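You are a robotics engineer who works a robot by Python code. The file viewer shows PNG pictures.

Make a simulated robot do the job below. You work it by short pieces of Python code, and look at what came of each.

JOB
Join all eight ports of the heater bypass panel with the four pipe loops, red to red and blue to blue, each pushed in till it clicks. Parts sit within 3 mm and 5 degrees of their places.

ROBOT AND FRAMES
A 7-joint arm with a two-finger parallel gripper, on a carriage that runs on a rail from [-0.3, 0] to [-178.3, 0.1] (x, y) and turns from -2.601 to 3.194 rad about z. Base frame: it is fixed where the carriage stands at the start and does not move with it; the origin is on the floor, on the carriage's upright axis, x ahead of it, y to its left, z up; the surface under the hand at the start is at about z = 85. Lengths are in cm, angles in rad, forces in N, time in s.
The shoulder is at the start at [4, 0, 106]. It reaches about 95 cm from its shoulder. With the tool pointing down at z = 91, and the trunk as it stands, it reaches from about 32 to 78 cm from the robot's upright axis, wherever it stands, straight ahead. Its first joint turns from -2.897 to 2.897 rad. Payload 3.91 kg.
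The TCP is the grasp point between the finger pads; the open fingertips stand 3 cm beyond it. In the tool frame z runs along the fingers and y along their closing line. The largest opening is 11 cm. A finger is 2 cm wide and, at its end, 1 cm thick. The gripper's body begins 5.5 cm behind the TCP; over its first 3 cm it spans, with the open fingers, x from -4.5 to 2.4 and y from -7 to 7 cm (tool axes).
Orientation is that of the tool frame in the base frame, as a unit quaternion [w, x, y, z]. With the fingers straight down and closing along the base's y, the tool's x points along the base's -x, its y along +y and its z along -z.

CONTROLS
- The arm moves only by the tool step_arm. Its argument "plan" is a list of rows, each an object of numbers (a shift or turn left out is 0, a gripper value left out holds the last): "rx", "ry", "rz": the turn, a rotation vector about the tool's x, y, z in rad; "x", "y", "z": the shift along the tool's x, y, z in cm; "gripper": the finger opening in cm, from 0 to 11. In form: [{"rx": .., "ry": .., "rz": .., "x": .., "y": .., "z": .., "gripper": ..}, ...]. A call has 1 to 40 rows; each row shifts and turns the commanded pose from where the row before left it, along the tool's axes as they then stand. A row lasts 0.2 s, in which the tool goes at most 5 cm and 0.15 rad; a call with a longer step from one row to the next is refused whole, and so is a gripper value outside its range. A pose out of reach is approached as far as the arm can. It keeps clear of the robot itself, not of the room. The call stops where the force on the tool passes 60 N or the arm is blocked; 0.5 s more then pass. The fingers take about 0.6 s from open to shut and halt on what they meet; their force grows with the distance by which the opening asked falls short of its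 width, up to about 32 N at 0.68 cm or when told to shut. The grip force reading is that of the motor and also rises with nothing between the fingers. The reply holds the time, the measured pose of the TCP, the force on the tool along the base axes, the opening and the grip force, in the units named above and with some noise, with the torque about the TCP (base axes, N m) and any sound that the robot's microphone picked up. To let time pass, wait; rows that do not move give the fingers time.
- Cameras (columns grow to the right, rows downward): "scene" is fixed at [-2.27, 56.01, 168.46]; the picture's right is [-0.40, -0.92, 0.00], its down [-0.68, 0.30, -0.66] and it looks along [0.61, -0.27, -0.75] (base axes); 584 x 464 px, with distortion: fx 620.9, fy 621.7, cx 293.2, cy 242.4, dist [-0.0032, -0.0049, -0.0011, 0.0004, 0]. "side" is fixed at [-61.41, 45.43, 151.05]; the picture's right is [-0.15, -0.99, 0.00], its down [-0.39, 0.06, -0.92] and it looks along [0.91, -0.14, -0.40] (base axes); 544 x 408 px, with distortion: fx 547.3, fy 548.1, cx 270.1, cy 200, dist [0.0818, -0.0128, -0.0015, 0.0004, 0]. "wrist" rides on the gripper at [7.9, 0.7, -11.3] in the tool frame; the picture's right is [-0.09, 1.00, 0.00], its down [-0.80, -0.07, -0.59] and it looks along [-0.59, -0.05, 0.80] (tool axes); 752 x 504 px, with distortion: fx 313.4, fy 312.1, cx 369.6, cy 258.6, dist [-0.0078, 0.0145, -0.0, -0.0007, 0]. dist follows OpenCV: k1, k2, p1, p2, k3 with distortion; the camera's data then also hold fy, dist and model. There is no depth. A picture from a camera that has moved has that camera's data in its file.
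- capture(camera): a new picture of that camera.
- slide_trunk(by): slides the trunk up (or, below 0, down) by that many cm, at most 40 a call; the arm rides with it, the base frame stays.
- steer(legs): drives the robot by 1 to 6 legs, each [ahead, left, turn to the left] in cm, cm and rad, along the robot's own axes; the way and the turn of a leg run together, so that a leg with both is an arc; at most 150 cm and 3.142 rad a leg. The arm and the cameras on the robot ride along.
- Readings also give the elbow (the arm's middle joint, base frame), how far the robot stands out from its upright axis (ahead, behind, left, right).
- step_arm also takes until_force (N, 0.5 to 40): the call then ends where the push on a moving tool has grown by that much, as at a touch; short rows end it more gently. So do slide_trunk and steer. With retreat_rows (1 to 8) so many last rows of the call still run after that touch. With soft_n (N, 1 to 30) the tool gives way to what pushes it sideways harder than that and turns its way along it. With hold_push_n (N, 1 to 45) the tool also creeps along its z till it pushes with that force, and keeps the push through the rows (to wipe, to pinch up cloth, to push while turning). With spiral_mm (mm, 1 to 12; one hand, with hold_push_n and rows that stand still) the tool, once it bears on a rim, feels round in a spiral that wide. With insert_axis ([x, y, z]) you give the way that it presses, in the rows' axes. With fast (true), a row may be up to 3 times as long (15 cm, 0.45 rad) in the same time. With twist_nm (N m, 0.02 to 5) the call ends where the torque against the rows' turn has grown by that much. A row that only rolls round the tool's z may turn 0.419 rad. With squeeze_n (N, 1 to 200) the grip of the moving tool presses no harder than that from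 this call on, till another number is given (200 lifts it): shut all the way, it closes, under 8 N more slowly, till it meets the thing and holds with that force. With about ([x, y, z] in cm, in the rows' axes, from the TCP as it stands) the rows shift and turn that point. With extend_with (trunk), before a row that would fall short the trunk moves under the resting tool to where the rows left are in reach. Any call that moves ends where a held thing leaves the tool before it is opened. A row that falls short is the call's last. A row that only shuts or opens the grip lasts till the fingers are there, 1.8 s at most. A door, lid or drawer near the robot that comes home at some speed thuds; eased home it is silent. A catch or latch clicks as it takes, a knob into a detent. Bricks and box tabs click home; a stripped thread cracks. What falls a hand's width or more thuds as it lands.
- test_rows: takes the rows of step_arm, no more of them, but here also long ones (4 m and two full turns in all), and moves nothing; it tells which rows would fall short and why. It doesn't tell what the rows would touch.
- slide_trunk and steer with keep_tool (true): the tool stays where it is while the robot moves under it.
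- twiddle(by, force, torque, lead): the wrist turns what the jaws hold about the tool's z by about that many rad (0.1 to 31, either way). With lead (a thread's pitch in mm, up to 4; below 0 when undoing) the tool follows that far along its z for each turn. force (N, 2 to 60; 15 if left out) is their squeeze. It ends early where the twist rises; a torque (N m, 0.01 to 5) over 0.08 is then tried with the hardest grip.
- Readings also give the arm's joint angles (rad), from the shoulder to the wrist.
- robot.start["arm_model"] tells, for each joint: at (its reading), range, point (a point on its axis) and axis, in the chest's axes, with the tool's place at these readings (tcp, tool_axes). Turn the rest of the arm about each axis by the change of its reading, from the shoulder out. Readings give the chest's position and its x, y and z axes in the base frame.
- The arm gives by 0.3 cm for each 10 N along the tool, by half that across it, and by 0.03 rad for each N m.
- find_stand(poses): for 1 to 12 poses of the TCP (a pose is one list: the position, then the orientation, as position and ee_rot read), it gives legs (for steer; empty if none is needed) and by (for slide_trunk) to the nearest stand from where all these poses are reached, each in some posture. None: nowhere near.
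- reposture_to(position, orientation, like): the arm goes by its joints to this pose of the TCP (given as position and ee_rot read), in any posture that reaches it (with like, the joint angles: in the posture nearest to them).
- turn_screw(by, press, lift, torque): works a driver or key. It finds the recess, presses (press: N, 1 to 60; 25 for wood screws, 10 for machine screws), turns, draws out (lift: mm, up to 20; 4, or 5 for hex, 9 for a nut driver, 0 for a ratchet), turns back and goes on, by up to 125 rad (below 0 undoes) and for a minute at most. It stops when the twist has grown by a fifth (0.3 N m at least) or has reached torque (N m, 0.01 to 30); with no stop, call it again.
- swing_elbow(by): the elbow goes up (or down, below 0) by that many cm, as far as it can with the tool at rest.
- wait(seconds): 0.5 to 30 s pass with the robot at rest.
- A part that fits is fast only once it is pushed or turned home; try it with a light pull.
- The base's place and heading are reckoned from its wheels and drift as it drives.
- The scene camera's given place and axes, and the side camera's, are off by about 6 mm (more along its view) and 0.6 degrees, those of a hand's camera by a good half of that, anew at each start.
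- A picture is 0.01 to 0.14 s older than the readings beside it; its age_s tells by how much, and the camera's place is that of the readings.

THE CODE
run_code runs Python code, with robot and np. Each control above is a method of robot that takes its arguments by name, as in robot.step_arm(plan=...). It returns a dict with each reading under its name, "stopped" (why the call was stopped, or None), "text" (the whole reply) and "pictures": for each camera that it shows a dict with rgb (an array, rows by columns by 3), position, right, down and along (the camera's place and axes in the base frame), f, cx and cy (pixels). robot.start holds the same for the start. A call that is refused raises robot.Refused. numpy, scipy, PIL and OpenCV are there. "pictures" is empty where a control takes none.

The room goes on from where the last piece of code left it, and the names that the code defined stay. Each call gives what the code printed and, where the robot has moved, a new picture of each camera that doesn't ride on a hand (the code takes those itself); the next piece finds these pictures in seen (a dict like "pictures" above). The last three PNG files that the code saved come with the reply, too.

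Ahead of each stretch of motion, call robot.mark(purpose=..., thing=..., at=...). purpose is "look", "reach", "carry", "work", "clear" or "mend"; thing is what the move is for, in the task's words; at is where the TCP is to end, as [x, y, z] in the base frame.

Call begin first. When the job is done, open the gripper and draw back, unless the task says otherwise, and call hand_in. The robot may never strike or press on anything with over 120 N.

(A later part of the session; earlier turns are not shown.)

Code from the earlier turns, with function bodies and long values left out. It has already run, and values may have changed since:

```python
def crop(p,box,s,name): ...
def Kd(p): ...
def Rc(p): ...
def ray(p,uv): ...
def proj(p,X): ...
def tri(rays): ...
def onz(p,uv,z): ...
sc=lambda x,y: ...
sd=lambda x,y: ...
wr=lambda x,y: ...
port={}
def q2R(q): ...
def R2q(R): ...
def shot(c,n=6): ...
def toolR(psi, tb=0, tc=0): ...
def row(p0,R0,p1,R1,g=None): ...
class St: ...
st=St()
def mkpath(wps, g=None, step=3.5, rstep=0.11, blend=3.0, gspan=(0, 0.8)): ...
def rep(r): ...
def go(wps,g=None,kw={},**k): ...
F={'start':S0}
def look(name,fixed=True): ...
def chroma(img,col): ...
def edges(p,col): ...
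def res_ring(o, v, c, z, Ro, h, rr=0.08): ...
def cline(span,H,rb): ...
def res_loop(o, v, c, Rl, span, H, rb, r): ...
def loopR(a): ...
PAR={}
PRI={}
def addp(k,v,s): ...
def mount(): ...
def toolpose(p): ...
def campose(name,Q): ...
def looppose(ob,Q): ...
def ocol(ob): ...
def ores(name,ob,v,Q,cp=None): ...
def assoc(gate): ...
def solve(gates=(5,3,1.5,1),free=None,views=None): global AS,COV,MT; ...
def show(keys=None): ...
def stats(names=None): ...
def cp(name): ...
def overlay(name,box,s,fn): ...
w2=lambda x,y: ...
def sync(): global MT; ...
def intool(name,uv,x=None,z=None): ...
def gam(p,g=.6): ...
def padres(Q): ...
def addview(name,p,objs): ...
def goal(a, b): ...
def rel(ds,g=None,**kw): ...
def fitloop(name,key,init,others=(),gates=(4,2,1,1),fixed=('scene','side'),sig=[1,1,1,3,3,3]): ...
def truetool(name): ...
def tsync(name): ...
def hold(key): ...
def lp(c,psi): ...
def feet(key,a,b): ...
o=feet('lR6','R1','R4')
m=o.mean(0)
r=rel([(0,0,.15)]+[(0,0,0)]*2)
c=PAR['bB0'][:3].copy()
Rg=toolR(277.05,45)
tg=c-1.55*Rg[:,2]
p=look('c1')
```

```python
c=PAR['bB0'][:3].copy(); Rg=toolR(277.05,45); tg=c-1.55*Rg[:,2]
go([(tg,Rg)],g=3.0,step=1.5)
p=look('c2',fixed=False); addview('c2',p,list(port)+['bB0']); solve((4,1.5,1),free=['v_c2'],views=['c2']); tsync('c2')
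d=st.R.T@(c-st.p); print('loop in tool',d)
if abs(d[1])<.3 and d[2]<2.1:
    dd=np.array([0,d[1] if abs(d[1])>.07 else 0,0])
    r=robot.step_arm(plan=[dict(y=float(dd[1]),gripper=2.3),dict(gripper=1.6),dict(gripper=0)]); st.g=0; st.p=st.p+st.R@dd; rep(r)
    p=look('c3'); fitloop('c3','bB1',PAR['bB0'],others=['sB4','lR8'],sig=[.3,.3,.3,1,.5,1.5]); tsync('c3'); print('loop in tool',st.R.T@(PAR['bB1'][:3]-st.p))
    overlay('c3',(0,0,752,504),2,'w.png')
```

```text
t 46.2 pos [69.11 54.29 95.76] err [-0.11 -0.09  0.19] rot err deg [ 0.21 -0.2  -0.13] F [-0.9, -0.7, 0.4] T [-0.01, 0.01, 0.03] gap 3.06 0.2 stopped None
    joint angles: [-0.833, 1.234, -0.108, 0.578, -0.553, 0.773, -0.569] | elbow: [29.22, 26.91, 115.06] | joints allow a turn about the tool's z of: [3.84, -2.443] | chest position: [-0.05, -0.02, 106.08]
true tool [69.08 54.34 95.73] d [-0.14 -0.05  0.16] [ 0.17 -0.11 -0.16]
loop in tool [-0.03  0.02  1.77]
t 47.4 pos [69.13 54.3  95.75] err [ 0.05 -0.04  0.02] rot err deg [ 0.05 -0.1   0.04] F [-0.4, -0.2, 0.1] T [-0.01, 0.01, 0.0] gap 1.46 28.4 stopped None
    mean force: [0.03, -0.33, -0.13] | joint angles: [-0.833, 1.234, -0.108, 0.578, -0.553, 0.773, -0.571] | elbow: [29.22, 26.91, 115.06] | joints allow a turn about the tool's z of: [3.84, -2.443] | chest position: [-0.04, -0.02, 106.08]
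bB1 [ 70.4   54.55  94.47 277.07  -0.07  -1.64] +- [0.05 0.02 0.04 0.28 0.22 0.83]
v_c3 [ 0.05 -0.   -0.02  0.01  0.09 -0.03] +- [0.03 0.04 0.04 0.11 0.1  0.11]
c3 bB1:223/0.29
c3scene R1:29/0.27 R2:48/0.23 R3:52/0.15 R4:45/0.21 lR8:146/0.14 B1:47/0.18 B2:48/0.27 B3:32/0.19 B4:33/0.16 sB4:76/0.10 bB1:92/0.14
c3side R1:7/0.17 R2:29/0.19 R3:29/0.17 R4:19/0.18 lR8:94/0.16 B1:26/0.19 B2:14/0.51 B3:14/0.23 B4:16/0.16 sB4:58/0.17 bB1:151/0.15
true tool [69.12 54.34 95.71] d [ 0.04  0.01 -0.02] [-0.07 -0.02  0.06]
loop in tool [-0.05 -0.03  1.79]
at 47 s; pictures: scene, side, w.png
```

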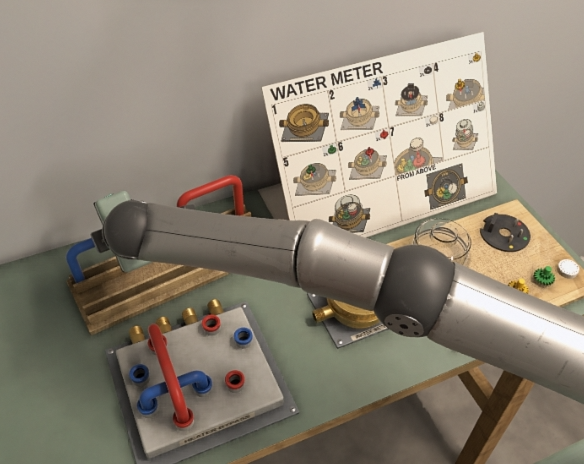

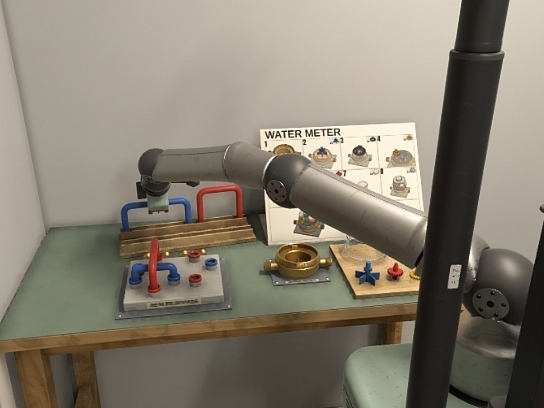

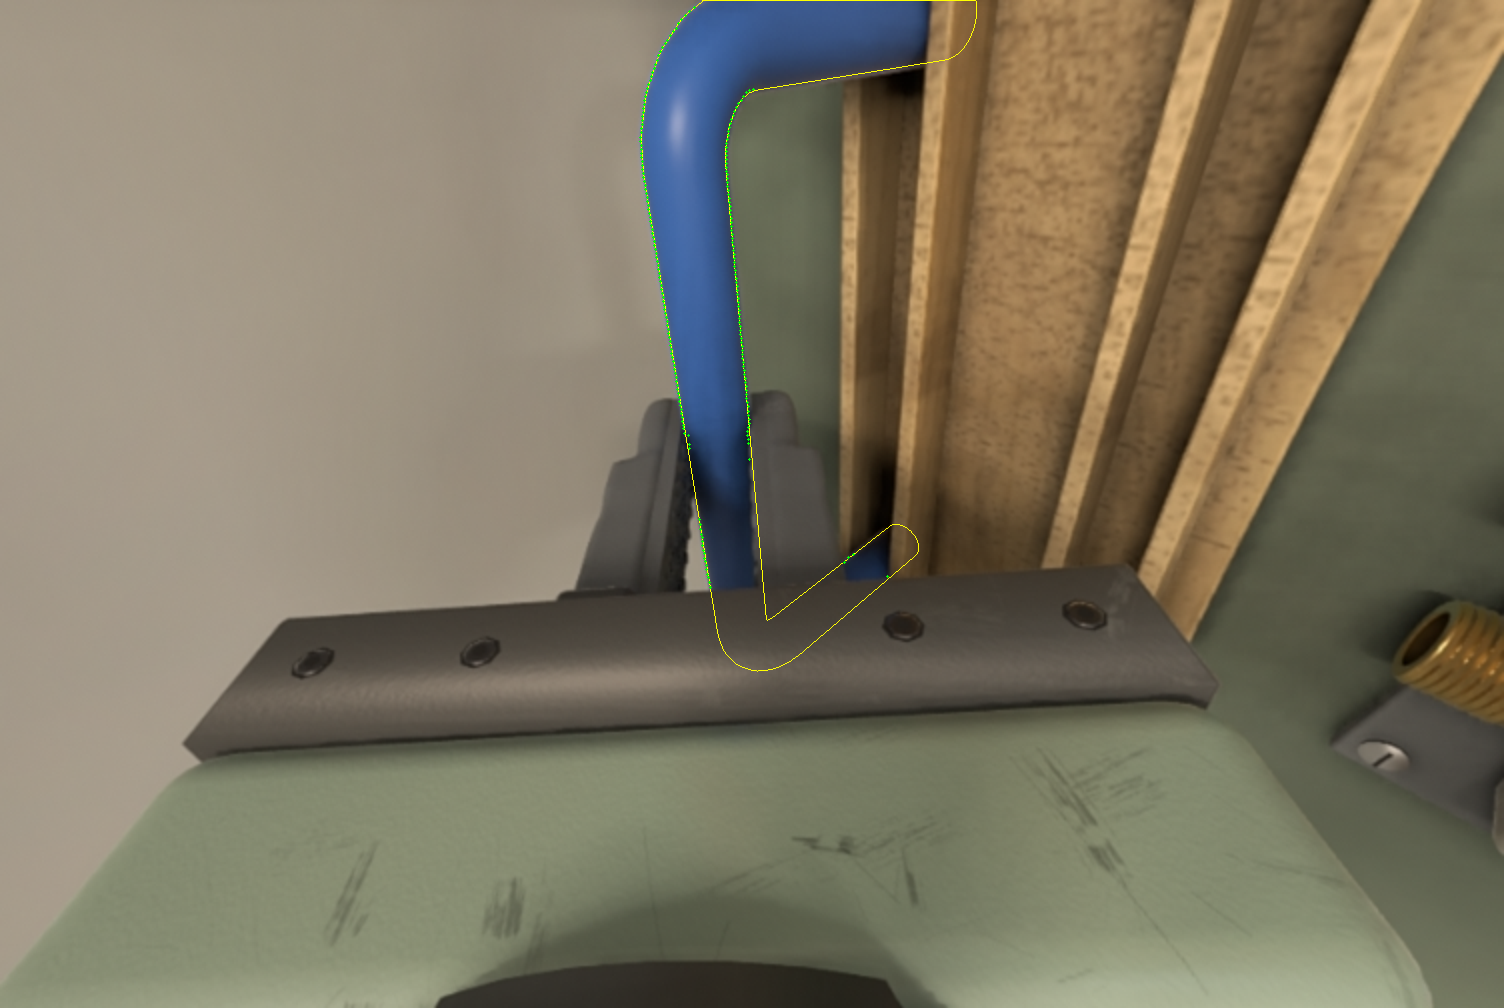

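```python
PAR['bB1'][5]=-.5; hold('bB1')
c,psi,sp=goal('B1','B2'); print(c,psi,sp); zt=PAR['ring'][0]+1.5+8.4
robot.mark(purpose='carry',thing='big blue pipe loop',at=lp(np.r_[c,zt-3.05],psi)[0].tolist())
go([(st.p+[0,0,5],st.R),lp([c[0]+1,c[1],zt+2.2],psi),lp(np.r_[c,zt],psi)],step=3,rstep=.12,blend=2.2)
p=look('c4')
addp('bB2',np.r_[c,zt,psi,0,0],[1,1,1,3,3,3]); objs=list(port)+['sB4','lR8','bB2']
addview('c4',p,objs);addview('c4scene',F['c4']['scene'],objs);addview('c4side',F['c4']['side'],objs)
solve((4,2,1,1)); show(['wrist','ring','dim_bB','bB2','v_c4']); stats(['c4','c4scene','c4side']); print(goal('B1','B2'))
feet('bB2','B1','B2'); tsync('c4')
overlay('c4',(0,0,752,504),2,'w.png');overlay('c4scene',(80,270,280,464),5,'a.png');overlay('c4side',(100,190,240,330),7,'b.png')
```

```text
[47.23 49.84] 269.90960102678497 16.043394876968108
t 50.3 pos [ 45.92  49.52 100.55] err [-0.01 -0.28 -0.08] rot err deg [-0.16  0.12  0.03] F [-0.7, 0.1, -0.9] T [0.01, 0.0, 0.01] gap 1.46 28.6 stopped None
    joint angles: [-1.342, 0.684, -0.398, 1.583, -0.773, 0.651, 0.079] | elbow: [11.2, 25.87, 133.48] | joints allow a turn about the tool's z of: [3.84, -3.316] | chest position: [-0.04, -0.03, 106.08]
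wrist [ 0.34  0.13 -0.23 -0.22  0.41  0.06] +- [0.02 0.03 0.04 0.05 0.05 0.05]
ring [89.53  1.4   0.56] +- [0.05 0.   0.01]
dim_bB [16.09  8.23  1.86] +- [0.03 0.07 0.02]
bB2 [ 47.11  49.73  99.47 269.86  -0.27  -0.31] +- [0.03 0.03 0.05 0.18 0.18 0.46]
v_c4 [ 0.03 -0.03 -0.    0.02  0.08 -0.02] +- [0.03 0.03 0.03 0.07 0.07 0.06]
c4 R1:36/0.25 R2:59/0.24 R3:103/0.25 R4:55/0.22 lR8:116/0.31 B1:30/0.38 B2:7/0.15 B3:59/0.34 sB4:69/0.18 bB2:223/0.24
c4scene R1:19/0.40 R3:19/0.31 R4:46/0.24 lR8:117/0.20 B2:28/0.18 B3:21/0.28 B4:34/0.20 sB4:54/0.18 bB2:173/0.17
c4side R1:8/0.16 R2:28/0.22 R3:29/0.18 R4:25/0.19 lR8:87/0.20 B1:26/0.25 B2:14/0.53 B3:14/0.24 B4:16/0.16 sB4:60/0.18 bB2:222/0.15
(array([47.23, 49.84]), np.float64(269.90679741359844), np.float64(16.04186797440274))
foot-port [-0.17 -0.17  1.75] [-0.16 -0.13  1.68]
true tool [ 45.97  49.68 100.57] d [ 0.03 -0.11 -0.05] [-0.23  0.12  0.07]
at 50 s; pictures: scene, side, w.png, a.png, b.png
```

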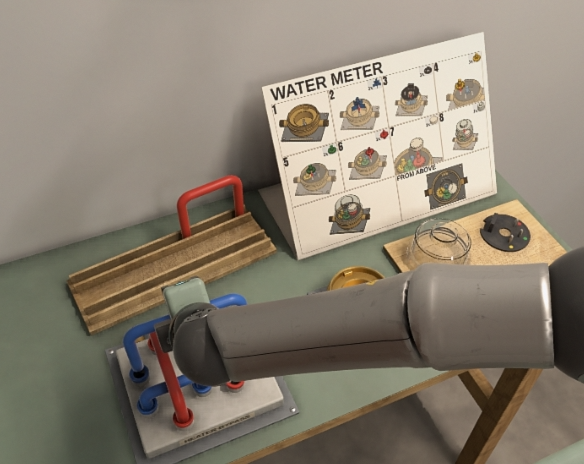

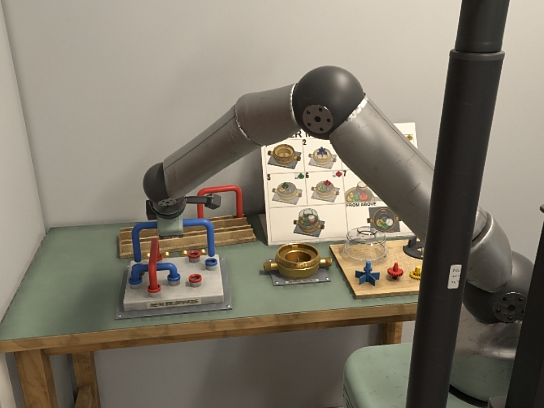

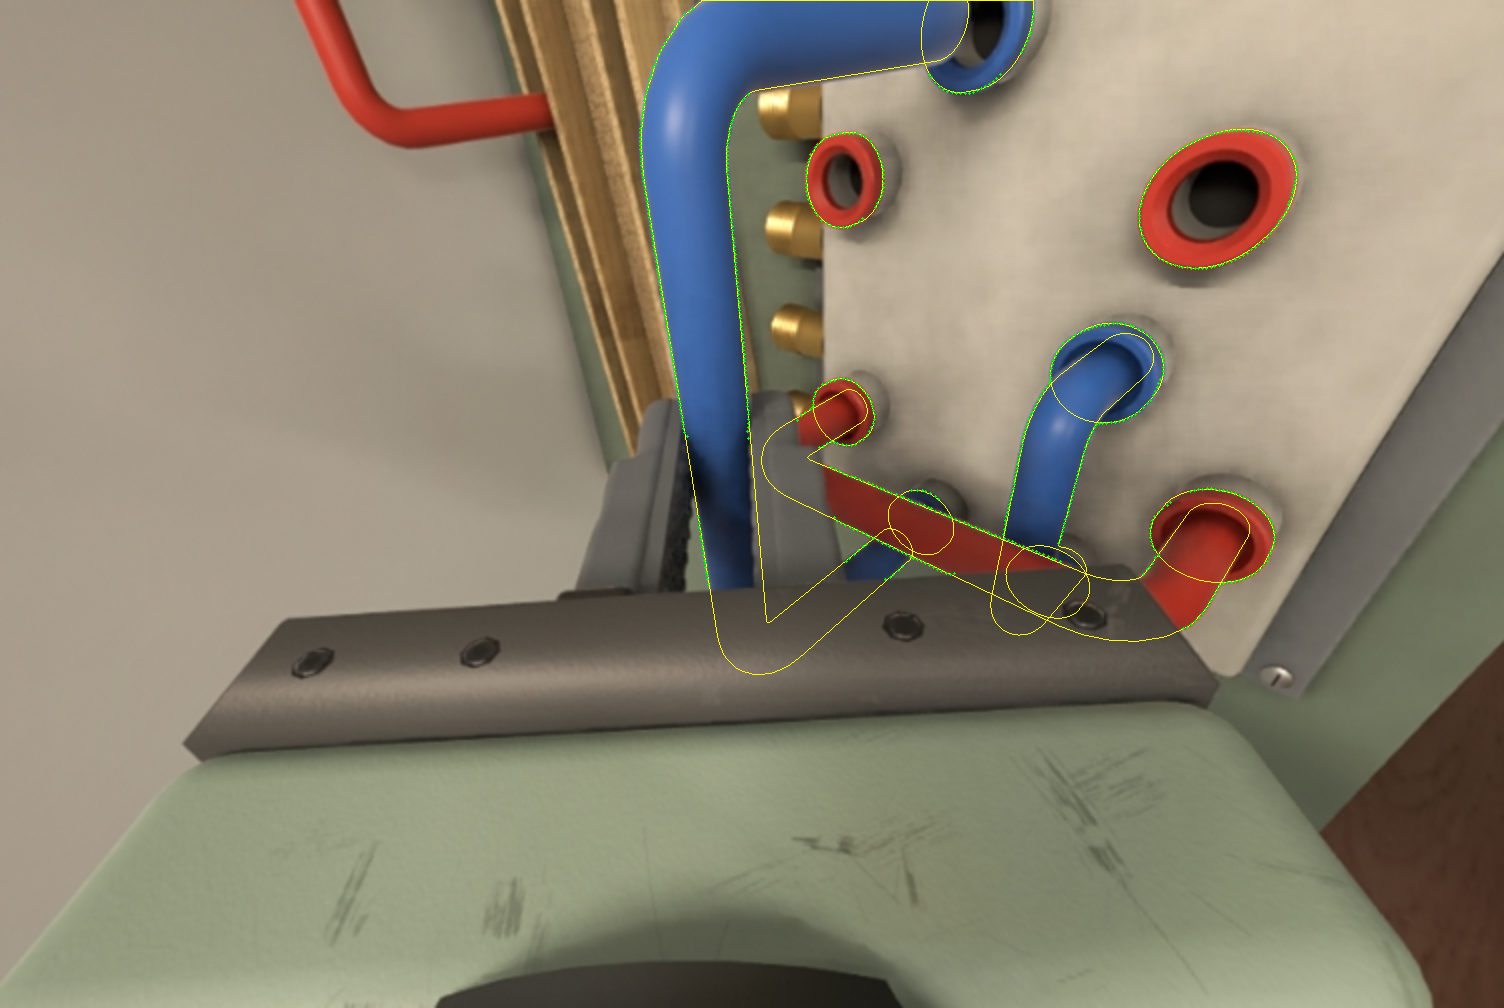

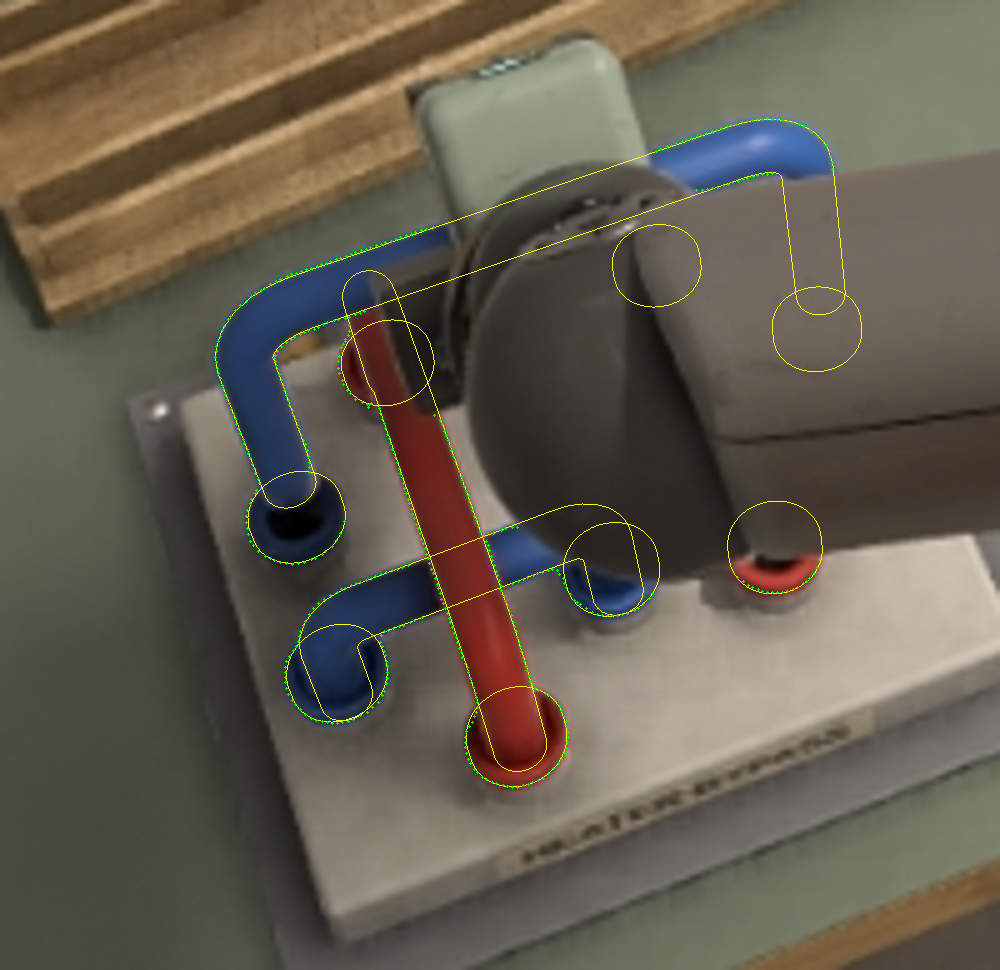

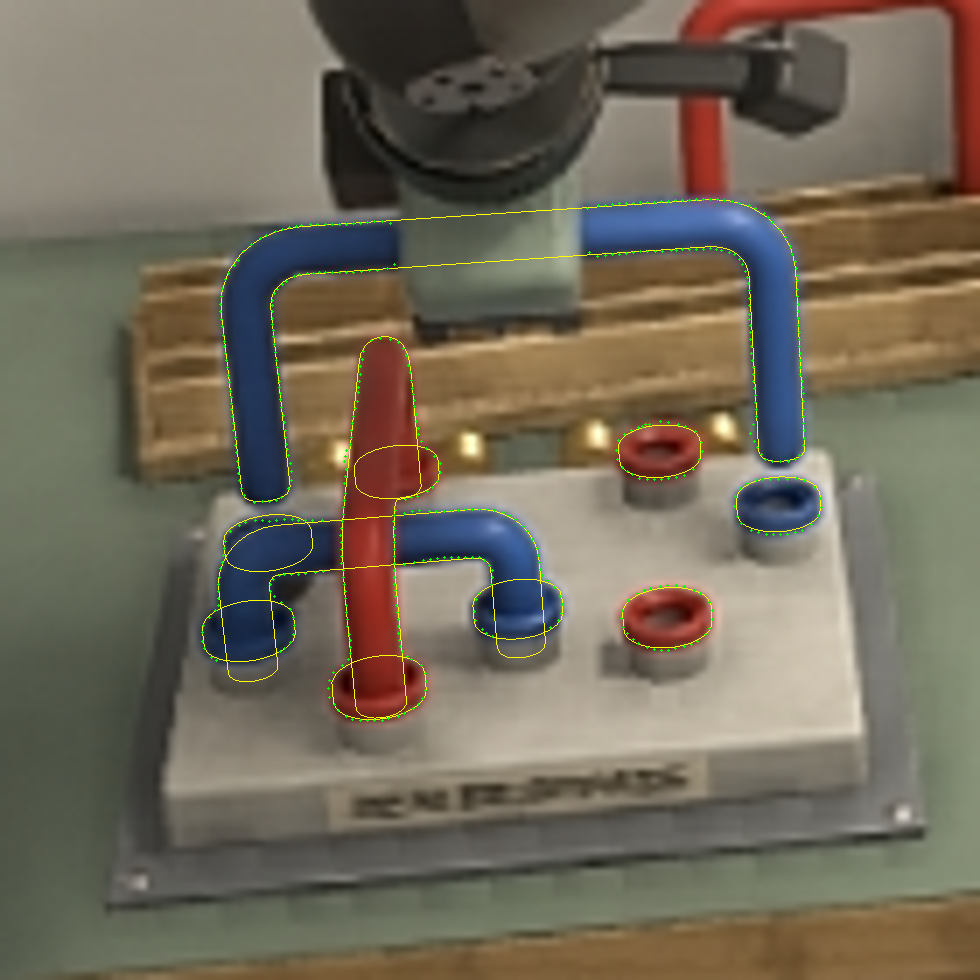

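```python
hold('bB2'); c,psi,sp=goal('B1','B2'); zt=PAR['ring'][0]+.55+PAR['dim_bB'][1]; oth=['sB4','lR8']
go([lp(np.r_[c,zt],psi)],step=1)
p=look('c5'); fitloop('c5','bB3',np.r_[c,zt,psi,0,0],others=oth); o=feet('bB3','B1','B2'); tsync('c5')
m=o.mean(0)
if np.abs(o[:,:2]-m[:2]).max()<.08 and np.abs(m[:2]).max()<.25:
    robot.mark(purpose='work',thing='big blue pipe loop',at=(st.p-[m[0],m[1],m[2]+1.55]).tolist())
    r=rel([(-m[0]*.45,-m[1]*.45,-.25)]*2+[(0,0,-.33)]*3+[(0,0,-.2)]*10,until_force=22)
    p=look('c6'); fitloop('c6','bB4',np.r_[c,(st.p+st.R@st.hc)[2],psi,0,0],others=oth); feet('bB4','B1','B2'); feet('lR8','R1','R4'); feet('sB4','B3','B4')
    crop(F['c6']['side'],(100,200,240,330),7,'b.png')
```

```text
t 51.2 pos [46.05 49.84 99.35] err [-0.03  0.05 -0.06] rot err deg [ 0.21  0.21 -0.01] F [-0.2, -0.1, 0.4] T [-0.03, -0.01, -0.03] gap 1.46 28.6 stopped None
    joint angles: [-1.349, 0.705, -0.408, 1.588, -0.785, 0.625, 0.11] | elbow: [11.41, 26.17, 132.61] | joints allow a turn about the tool's z of: [3.84, -3.316] | chest position: [-0.04, -0.01, 106.08]
bB3 [ 47.17  49.89  98.25 269.8    0.12  -0.37] +- [0.02 0.01 0.02 0.18 0.19 0.59]
v_c5 [-0.01 -0.01 -0.01  0.01 -0.02 -0.08] +- [0.02 0.02 0.01 0.06 0.06 0.05]
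c5 R1:36/0.28 R2:61/0.24 R3:109/0.29 R4:60/0.33 lR8:72/0.33 B1:27/0.46 B2:11/0.22 B3:61/0.35 sB4:69/0.17 bB3:213/0.20
c5scene R1:17/0.39 R4:46/0.27 lR8:109/0.20 B2:21/0.26 B4:34/0.19 sB4:44/0.14 bB3:168/0.18
c5side R1:8/0.11 R2:28/0.23 R3:29/0.19 R4:25/0.18 lR8:87/0.18 B1:20/0.25 B2:8/0.41 B3:15/0.25 B4:16/0.12 sB4:59/0.18 bB3:205/0.17
foot-port [-0.13  0.05  0.47] [-0.1   0.09  0.51]
true tool [46.02 49.84 99.35] d [-0.06  0.05 -0.06] [0.23 0.09 0.01]
t 54.8 pos [46.13 49.76 97.33] err [ 0.   -0.01  1.47] rot err deg [-0.24 -0.82 -0.12] F [-2.6, -3.6, 2.3] T [-0.12, -0.13, 0.01] gap 1.46 27.9 stopped stopped in row 15: the force on the tool changed by as much as was asked; the commanded pose now lies on the row's line, as far along as the tool got
    joint angles: [-1.375, 0.747, -0.442, 1.6, -0.801, 0.586, 0.162] | elbow: [11.07, 27.53, 131.48] | joints allow a turn about the tool's z of: [3.84, -3.316] | chest position: [-0.11, 0.0, 106.1] | heard: snap | stopped in row 15: the force on the tool changed by as much as was asked; the commanded pose now lies on the row's line, as far along as the tool got
bB4 [ 47.21  49.85  96.25 269.74  -0.18  -0.26] +- [0.02 0.01 0.02 0.2  0.2  0.25]
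v_c6 [ 0.02  0.11 -0.05 -0.08 -0.03 -0.02] +- [0.02 0.02 0.01 0.07 0.07 0.05]
c6 R1:14/0.09 R2:64/0.22 R3:116/0.36 R4:51/0.19 lR8:12/0.50 B1:27/0.35 B2:9/0.26 B3:62/0.40 sB4:59/0.32 bB4:208/0.23
c6scene R4:46/0.20 lR8:116/0.27 B2:25/0.31 B4:33/0.20 sB4:38/0.13 bB4:168/0.20
c6side R1:8/0.11 R2:28/0.22 R3:29/0.17 R4:25/0.19 lR8:71/0.23 B1:13/0.21 B2:8/0.39 B3:15/0.23 B4:15/0.15 sB4:55/0.15 bB4:174/0.19
foot-port [-0.08 -0.04 -1.49] [-0.04  0.01 -1.54]
foot-port [-0.01 -0.   -0.93] [-0.02 -0.01 -0.89]
foot-port [-0.06 -0.02 -1.58] [-0.09 -0.01 -1.61]
at 55 s; pictures: scene, side, w.png, b.png
```

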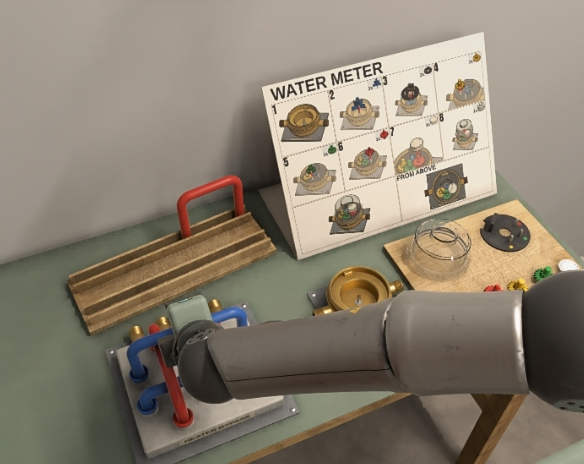

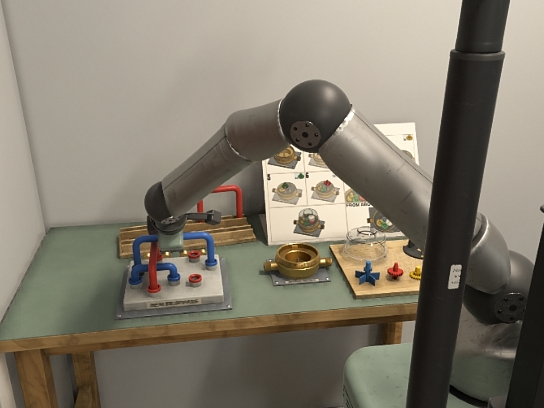

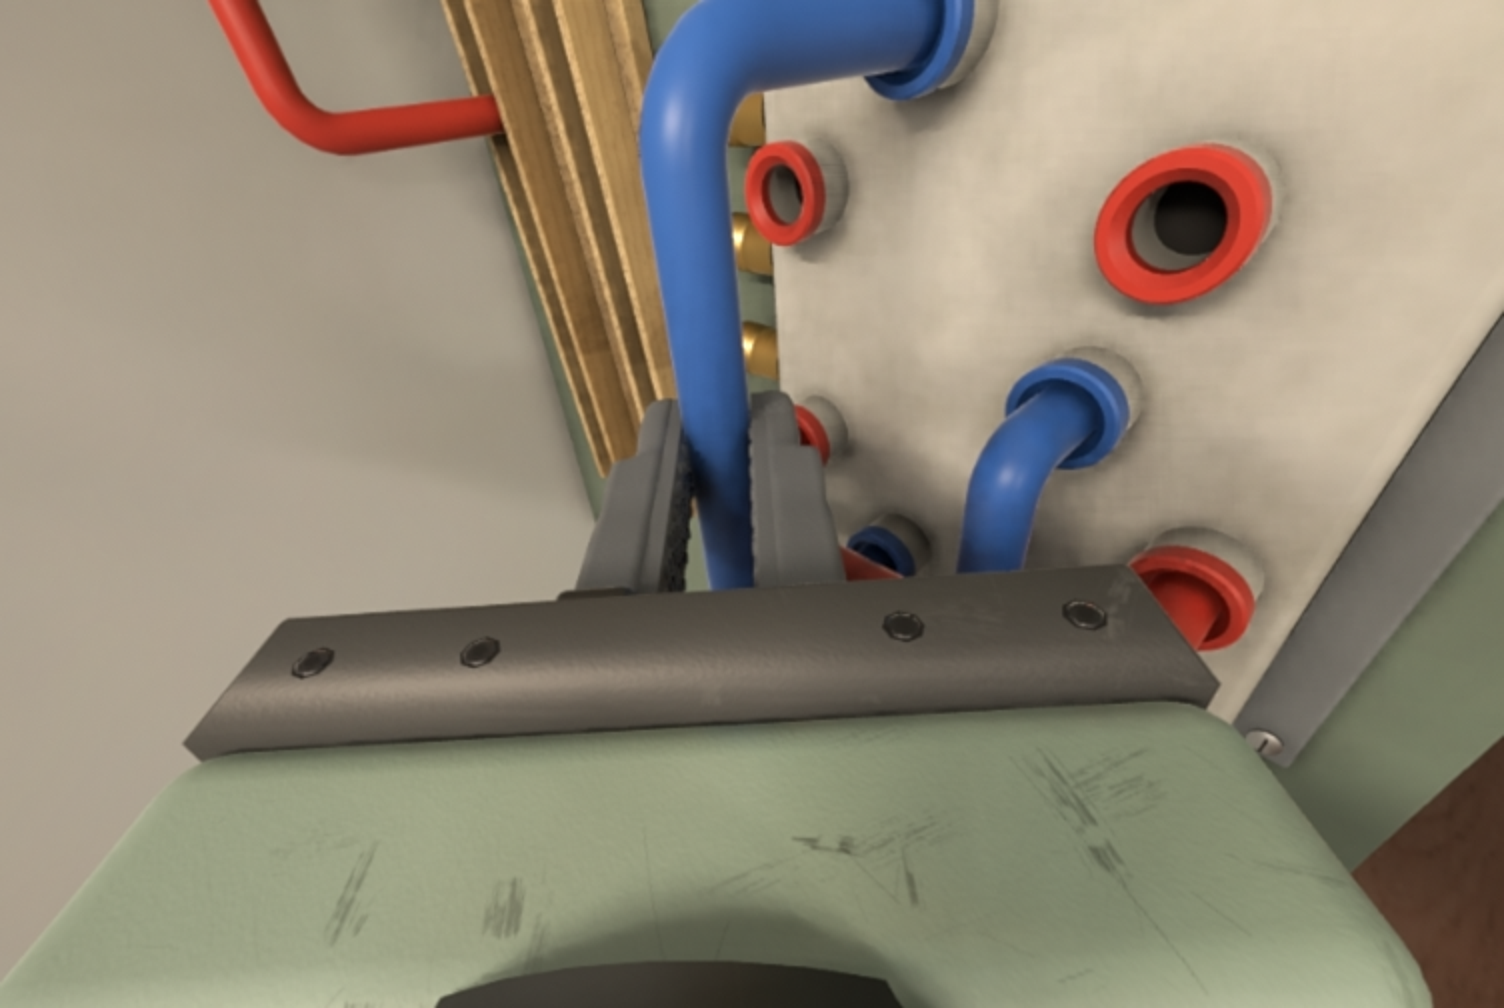

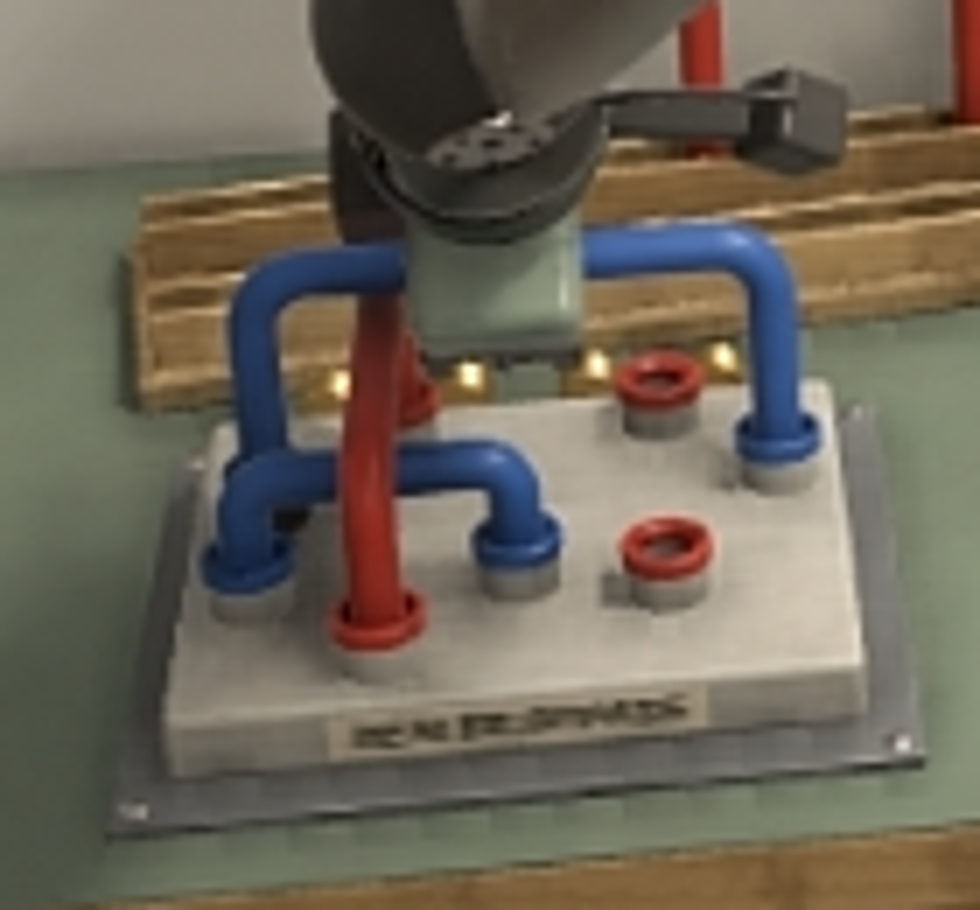

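```python
print(PAR['dim_lR'],PAR['lR8'],PAR['lR4'],PAR['ring'])
r=rel([(0,0,.17)]*3+[(0,0,0)]*2)
```

```text
[13.05  5.51  1.84] [ 44.73  54.03  94.13 360.03   0.17  -0.01] [ 44.74  54.01  94.19 359.92   0.02   0.14] [89.53  1.4   0.56]
t 55.9 pos [46.14 49.76 97.34] err [ 0.01  0.   -0.5 ] rot err deg [-0.17 -0.53 -0.09] F [-2.0, -2.9, -6.8] T [-0.05, -0.06, -0.02] gap 1.46 28.5 stopped None
    mean force: [-2.22, -2.91, -6.93] | joint angles: [-1.372, 0.745, -0.438, 1.599, -0.798, 0.59, 0.155] | elbow: [11.44, 27.78, 131.73] | joints allow a turn about the tool's z of: [3.84, -3.316] | chest position: [-0.08, 0.04, 106.12]
at 56 s; pictures: scene, side
```

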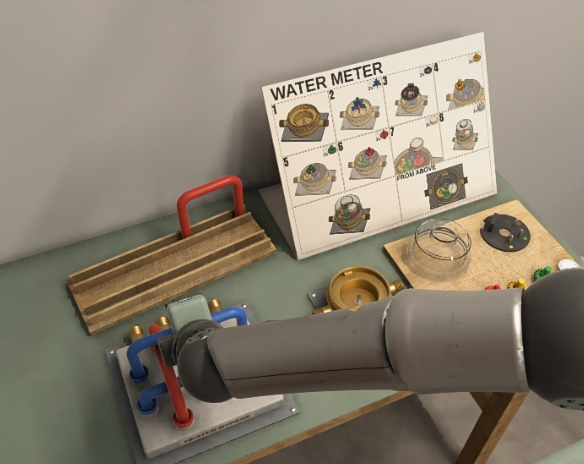

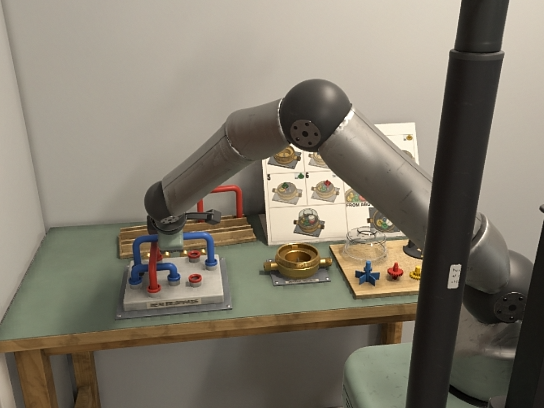

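```python
for k,H in (('lR',6.19),('sB',4.04),('bB',8.23)):
    PAR['dim_'+k][1]=H; PRI['dim_'+k][0][1]=H; PRI['dim_'+k][1][1]=.005
addp('dim_tR',[PAR['dim_tR'][0],10.4,PAR['dim_tR'][2]],[.05,.1,.1])
def boxpts(x,y,z,d=.4): return np.array(np.meshgrid(*[np.linspace(a,b,int((b-a)/d)+2) for a,b in (x,y,z)])).reshape(3,-1).T
def handpts(g):
    f=np.vstack([boxpts((-1,1),(g/2,g/2+1),(.3,3),.3),boxpts((-1.2,1.2),(g/2,g/2+1.5),(-5.5,.3),.5)])
    return np.vstack([f,f*[1,-1,1],boxpts((-2.4,2.4),(-7,7),(-11,-5.5),1),boxpts((-4.5,-2.4),(-2,2),(-11,-5.5),1),boxpts((2,11),(-1.3,2.7),(-15,-10),1)])
def looppts(c,R,k):
    s,H,rb=PAR['dim_'+k]; C=np.vstack([[-s/2,0,-H+.4],cline(s,H,rb),[s/2,0,-H+.4]])
    return c+np.vstack([np.linspace(a,b,int(np.linalg.norm(b-a)/.2)+2) for a,b in zip(C[:-1],C[1:])])@R.T
from scipy.spatial import cKDTree
top,_=tri([ray(cp('scene0'),(261,87)),ray(cp('side0'),(260,129))]); print(top,PAR['signc'])
sign=np.vstack([np.linspace(PAR['signc'],top,60)-[0,y,0] for y in np.arange(0,10,.5)])
OB={k:(cKDTree(looppts(*looppose(k,PAR),k[:2])),.75) for k in ['sB4','lR8','bB4','tR0']}; OB['sign']=(cKDTree(sign),0)
def clear(poses,g,extra=None,skip=()):
    hp=handpts(g)
    for k,(t,r_) in OB.items():
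        if k in skip: continue
        print(k,np.array([t.query(p+hp@R.T)[0].min()-r_ for p,R in poses]).round(1))
        if extra is not None: print('   held',np.array([t.query(p+extra@R.T)[0].min()-r_-.75 for p,R in poses]).round(1))
c=PAR['tR0'][:3].copy(); Rg=toolR(277.05,25); tg=c-Rg@[1.1,0,1.7]
wps=[(st.p-5*st.R[:,2],st.R),(np.array([47,47.5,105.5]),toolR(272,36)),(tg-7.5*Rg[:,2],Rg),(tg-3.5*Rg[:,2],Rg)]
rows,poses=mkpath(wps+[(tg,Rg),(tg+[0,0,5],Rg)],step=3,blend=2.5); print(robot.test_rows(plan=rows)['text'])
rows,poses=mkpath(wps+[(tg,Rg)],step=2,blend=2.5); clear(poses,3.2)
```

```text
[ 75.54  26.68 111.37] [60.43 26.74 85.37]
every row is in reach
sB4 [ 3.6  3.9  4.9  6.3  7.9  9.5 10.8 12.1 13.4 14.5 15.3 16.3 17.5 18.8 20.2 21.7 23.2 24.  24.  23.7 23.6 23.6]
lR8 [ 2.5  3.   4.   5.3  6.7  7.9  8.8  9.4 10.  11.  12.1 13.3 14.7 16.1 17.1 18.2 19.3 19.8 19.6 19.  18.6 18.4]
bB4 [ 0.5  1.4  2.5  3.1  3.4  4.   4.5  5.1  6.   7.2  8.6  9.5 10.  10.9 12.  13.2 14.5 15.2 15.3 15.1 15.1 15.1]
tR0 [22.3 23.8 24.6 24.3 23.2 22.  20.5 18.8 17.  15.3 13.6 11.9 10.4  9.   7.8  6.9  6.   4.8  3.3  1.6  0.8  0.8]
sign [27.3 28.4 29.  28.7 27.9 26.8 25.5 23.9 22.4 20.8 19.3 17.8 16.4 15.1 13.9 12.7 10.9  9.1  7.4  5.8  4.2  3.4]
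at 56 s; pictures: scene, side
```

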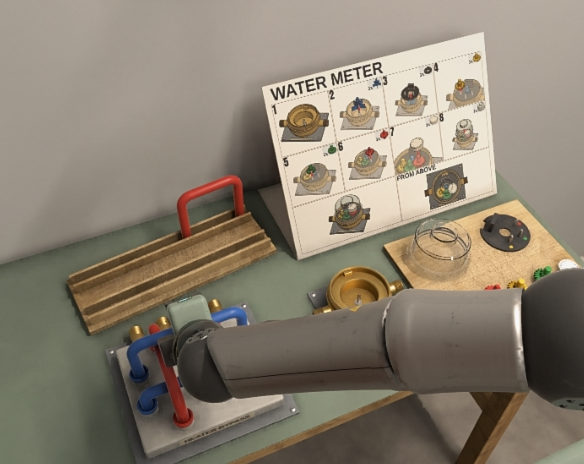

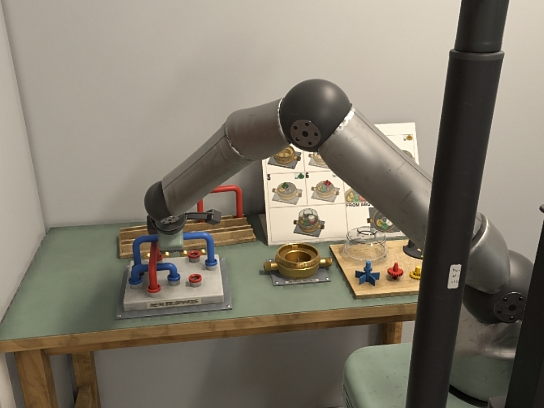

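```python
robot.mark(purpose='clear',thing='big blue pipe loop',at=(st.p-5*st.R[:,2]).tolist())
rel([(0,0,-.35)],g=3.4)
robot.mark(purpose='reach',thing='tall red pipe loop',at=tg.tolist())
wps[0]=(st.p-4.5*st.R[:,2],st.R)
go(wps,step=3,blend=2.5)
p=look('d1'); oth=['sB4','lR8','bB4']
addview('d1',p,list(port)+['tR0']); addview('d1side',F['d1']['side'],list(port)+oth); addview('d1scene',F['d1']['scene'],list(port)+oth)
solve((4,2,1,1)); show(['wrist','ring','tR0','dim_tR','v_d1']+oth); stats(['d1','d1side','d1scene'])
tsync('d1'); print('loop in tool',st.R.T@(PAR['tR0'][:3]-st.p))
overlay('d1',(0,0,752,504),2,'w.png')
```

```text
t 56.7 pos [46.18 49.93 97.39] err [ 0.05  0.17 -0.1 ] rot err deg [-0.17 -0.53 -0.09] F [-0.2, 0.1, 0.4] T [-0.04, 0.0, 0.01] gap 3.38 0.0 stopped None
    joint angles: [-1.368, 0.747, -0.435, 1.593, -0.796, 0.593, 0.152] | elbow: [11.44, 27.78, 131.73] | joints allow a turn about the tool's z of: [3.84, -3.316] | chest position: [-0.09, 0.03, 106.13]
t 60.0 pos [ 70.13  38.93 101.27] err [ 0.21  0.04 -0.13] rot err deg [-0.02 -0.22 -0.16] F [0.9, -0.4, -1.0] T [0.0, -0.01, -0.01] gap 3.38 0.0 stopped None
    joint angles: [-0.565, 0.942, 0.04, 0.887, -0.279, 0.93, -0.984] | elbow: [31.61, 17.47, 125.37] | joints allow a turn about the tool's z of: [4.363, -2.269] | chest position: [-0.09, 0.02, 106.13]
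wrist [ 0.33  0.14 -0.25 -0.22  0.42  0.05] +- [0.02 0.02 0.03 0.04 0.05 0.05]
ring [89.54  1.4   0.56] +- [0.04 0.   0.01]
tR0 [ 72.19  38.06  96.73 277.     0.01   0.17] +- [0.04 0.03 0.05 0.11 0.05 0.33]
dim_tR [10.52 10.4   1.84] +- [0.02 0.1  0.04]
v_d1 [-0.05  0.04 -0.05  0.    0.04  0.01] +- [0.04 0.03 0.03 0.08 0.08 0.06]
sB4 [ 42.02  54.05  92.01 270.26  -0.24  -0.9 ] +- [0.02 0.03 0.04 0.11 0.19 0.33]
lR8 [ 44.73  54.03  94.13 360.     0.09   0.15] +- [0.02 0.02 0.04 0.08 0.16 0.19]
bB4 [ 47.21  49.83  96.26 269.81  -0.09  -0.31] +- [0.03 0.02 0.04 0.16 0.17 0.21]
d1 R1:24/0.23 R2:74/0.22 tR0:231/0.19 B2:16/0.26 B4:24/0.31
d1side R1:7/0.18 R2:27/0.28 R3:30/0.20 R4:17/0.23 lR8:70/0.23 B1:12/0.21 B2:8/0.31 B3:14/0.22 B4:16/0.16 sB4:53/0.17 bB4:227/0.16
d1scene R1:7/0.29 R2:15/0.13 R3:52/0.21 R4:45/0.19 lR8:139/0.26 B1:31/0.20 B2:22/0.34 B3:34/0.19 B4:35/0.15 sB4:71/0.11 bB4:278/0.23
true tool [ 70.09  38.89 101.23] d [ 0.17 -0.   -0.17] [ 0.12 -0.19 -0.16]
loop in tool [1.09 0.12 4.92]
at 60 s; pictures: scene, side, w.png
```

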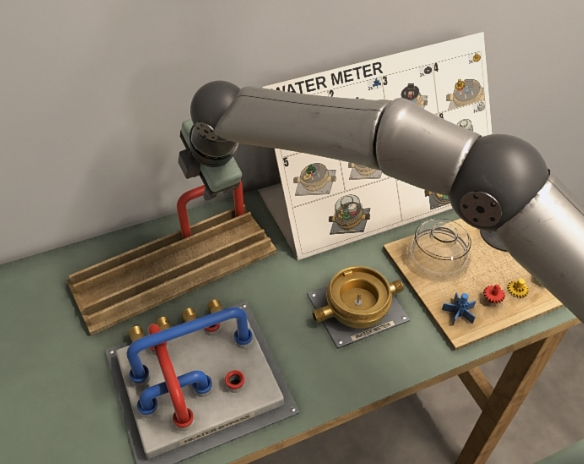

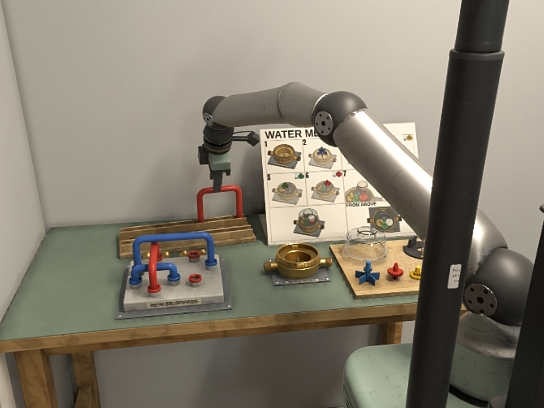

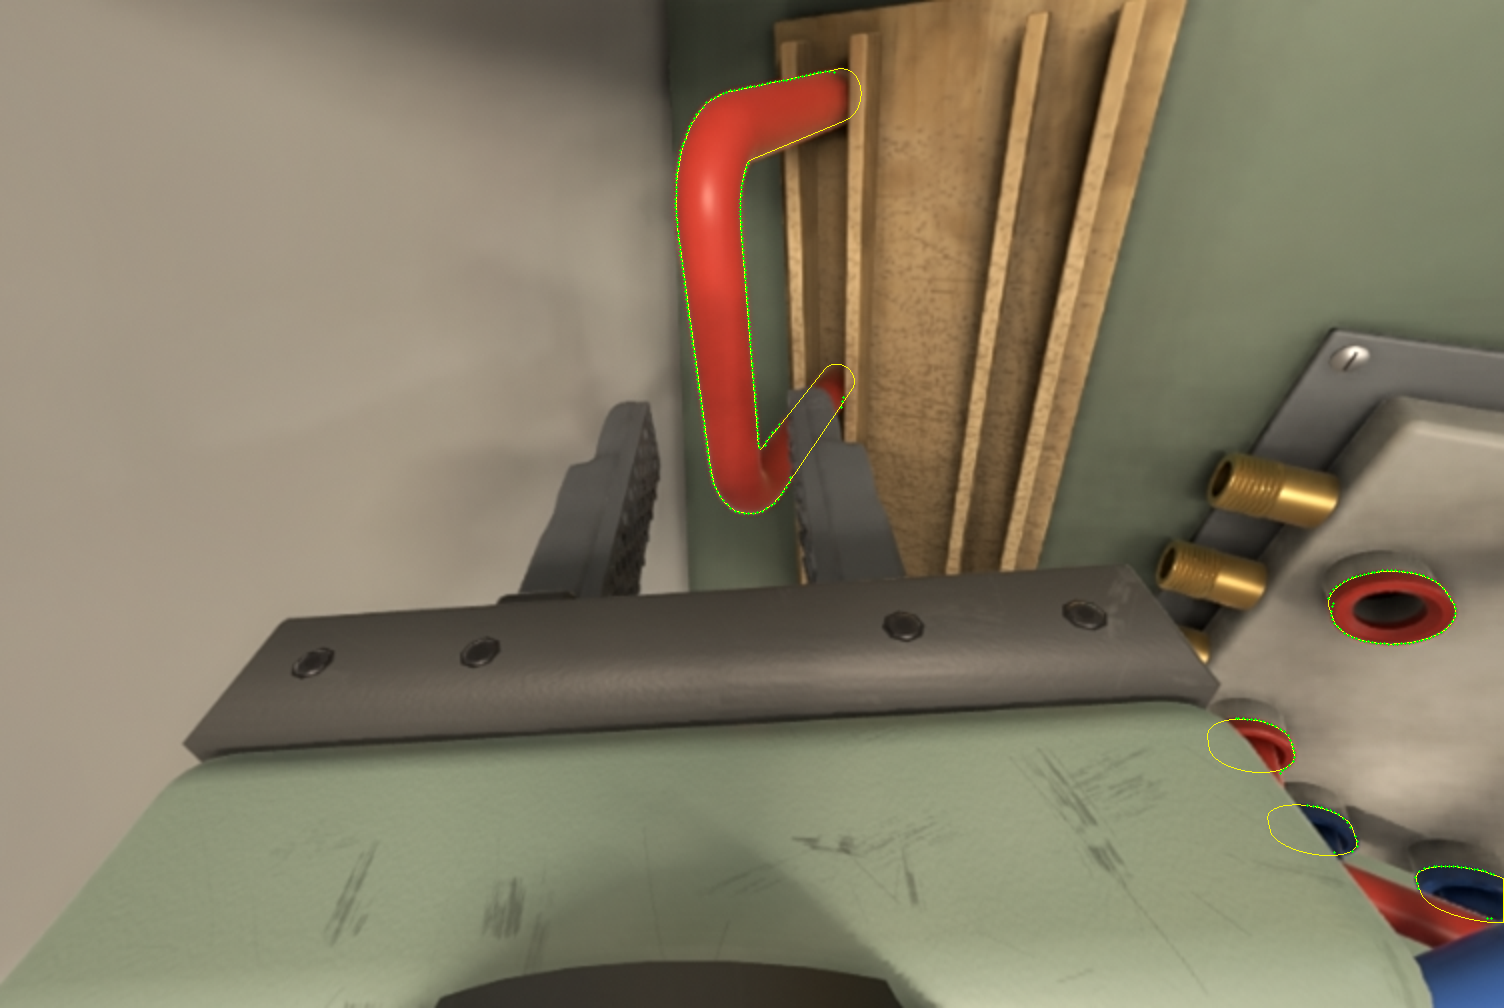

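```python
c=PAR['tR0'][:3].copy(); Rg=toolR(277.03,25); tg=c-Rg@[1.1,0,1.65]
go([(tg,Rg)],g=3.0,step=1.5)
p=look('d2',fixed=False); addview('d2',p,list(port)+['tR0']); solve((4,1.5,1),free=['v_d2'],views=['d2']); tsync('d2')
d=st.R.T@(c-st.p); print('loop in tool',d)
if abs(d[1])<.3 and d[2]<2.1:
    dd=np.array([0,d[1] if abs(d[1])>.07 else 0,0])
    r=robot.step_arm(plan=[dict(y=float(dd[1]),gripper=2.3),dict(gripper=1.6),dict(gripper=0)]); st.g=0; st.p=st.p+st.R@dd; rep(r)
    p=look('d3'); fitloop('d3','tR1',PAR['tR0'],others=oth,sig=[.3,.3,.3,1,.5,1.5]); tsync('d3'); hold('tR1'); print('loop in tool',st.hc)
    overlay('d3',(0,0,752,504),2,'w.png')
    c,psi,sp=goal('R2','R3'); print(c,psi,sp); zt=PAR['ring'][0]+1.5+10.4
    wps=[(st.p+[0,0,5],st.R),lp([57,42.5,109.5],psi-35),lp([c[0],c[1],110],psi),lp(np.r_[c,zt],psi)]
    rows,poses=mkpath(wps+[lp(np.r_[c,zt-3.1],psi)],step=3,rstep=.12,blend=2.2); print(len(rows),robot.test_rows(plan=rows)['text'])
    clear(poses,1.5,looppts(st.hc,st.hR,'tR'),skip=['tR0'])
```

```text
t 61.1 pos [71.25 39.02 98.34] err [-0.11 -0.05  0.12] rot err deg [ 0.07 -0.29 -0.12] F [0.7, -0.1, 0.5] T [0.01, 0.0, 0.02] gap 3.07 0.1 stopped None
    joint angles: [-0.56, 1.004, 0.04, 0.852, -0.283, 0.904, -0.984] | elbow: [32.64, 18.45, 123.25] | joints allow a turn about the tool's z of: [4.363, -2.269] | chest position: [-0.09, 0.02, 106.13]
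true tool [71.15 39.04 98.29] d [-0.21 -0.02  0.06] [ 0.01 -0.21 -0.17]
loop in tool [ 1.1  -0.16  1.8 ]
t 62.2 pos [71.1  39.07 98.46] err [-0.2   0.01  0.1 ] rot err deg [ 0.06 -0.09  0.05] F [-1.1, 0.6, -0.5] T [0.03, 0.04, 0.06] gap 1.45 30.4 stopped None
    mean force: [0.27, 0.28, 0.41] | joint angles: [-0.56, 1.009, 0.04, 0.84, -0.281, 0.911, -0.986] | elbow: [32.86, 18.24, 123.18] | joints allow a turn about the tool's z of: [4.363, -2.269] | chest position: [-0.09, 0.03, 106.13]
tR1 [ 72.15  38.09  96.74 276.86   0.04   0.2 ] +- [0.03 0.02 0.03 0.11 0.14 0.21]
v_d3 [ 0.08 -0.04  0.08  0.08 -0.01  0.05] +- [0.04 0.03 0.03 0.08 0.08 0.05]
d3 R1:17/0.15 R2:51/0.15 lR8:13/0.04 tR1:235/0.29 B2:11/0.14
d3scene R1:7/0.25 R2:15/0.14 R3:52/0.21 R4:47/0.19 lR8:139/0.25 tR1:151/0.28 B1:33/0.24 B2:23/0.32 B3:35/0.19 B4:35/0.18 sB4:71/0.12 bB4:278/0.22
d3side R1:7/0.16 R2:27/0.28 R3:30/0.19 R4:18/0.22 lR8:70/0.22 tR1:158/0.20 B1:14/0.28 B2:8/0.31 B3:15/0.26 B4:16/0.16 sB4:53/0.17 bB4:227/0.16
true tool [71.25 39.1  98.37] d [-0.05  0.04  0.02] [-0.04 -0.05  0.02]
loop in tool [ 1.11 -0.    1.81]
[46.08 45.52] 359.9622001878546 10.515479740086821
19 every row is in reach
sB4 [24.  25.1 25.  24.4 24.1 24.  23.1 22.  21.1 20.1 19.1 18.2 17.5 16.9 15.5 12.9 10.3  7.6  6.4]
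   held [28.8 28.5 26.7 24.  21.5 19.1 16.8 14.8 13.  11.4 10.   8.8  8.2  8.   7.   4.9  3.5  3.2  3.1]
lR8 [18.9 20.1 20.5 20.7 20.2 19.1 18.3 17.8 17.5 17.1 16.6 16.2 16.1 16.  14.7 12.2  9.7  7.6  6.8]
   held [21.5 21.2 19.4 16.9 14.6 12.6 10.9  9.7  9.   8.7  8.6  8.6  8.7  8.7  8.1  7.2  7.   7.   7. ]
bB4 [15.6 16.5 16.2 15.4 15.1 15.1 14.8 13.7 13.  12.2 11.5 11.1 11.  11.   9.7  6.9  4.1  1.4  0.5]
   held [22.9 22.5 20.7 18.  15.4 12.7 10.1  7.6  5.5  3.6  2.2  2.1  3.2  4.8  3.3  2.6  2.6  2.   0.6]
sign [ 4.4  5.8  7.2  8.5  9.9 11.4 13.  14.7 16.4 17.7 18.7 20.  21.4 22.9 23.2 22.1 20.8 19.6 19. ]
   held [ 7.2  6.4  6.2  6.7  7.6  8.5  9.6 11.1 12.8 14.6 16.4 18.3 20.3 22.2 22.9 22.1 21.3 20.6 20.3]
at 62 s; pictures: scene, side, w.png
```

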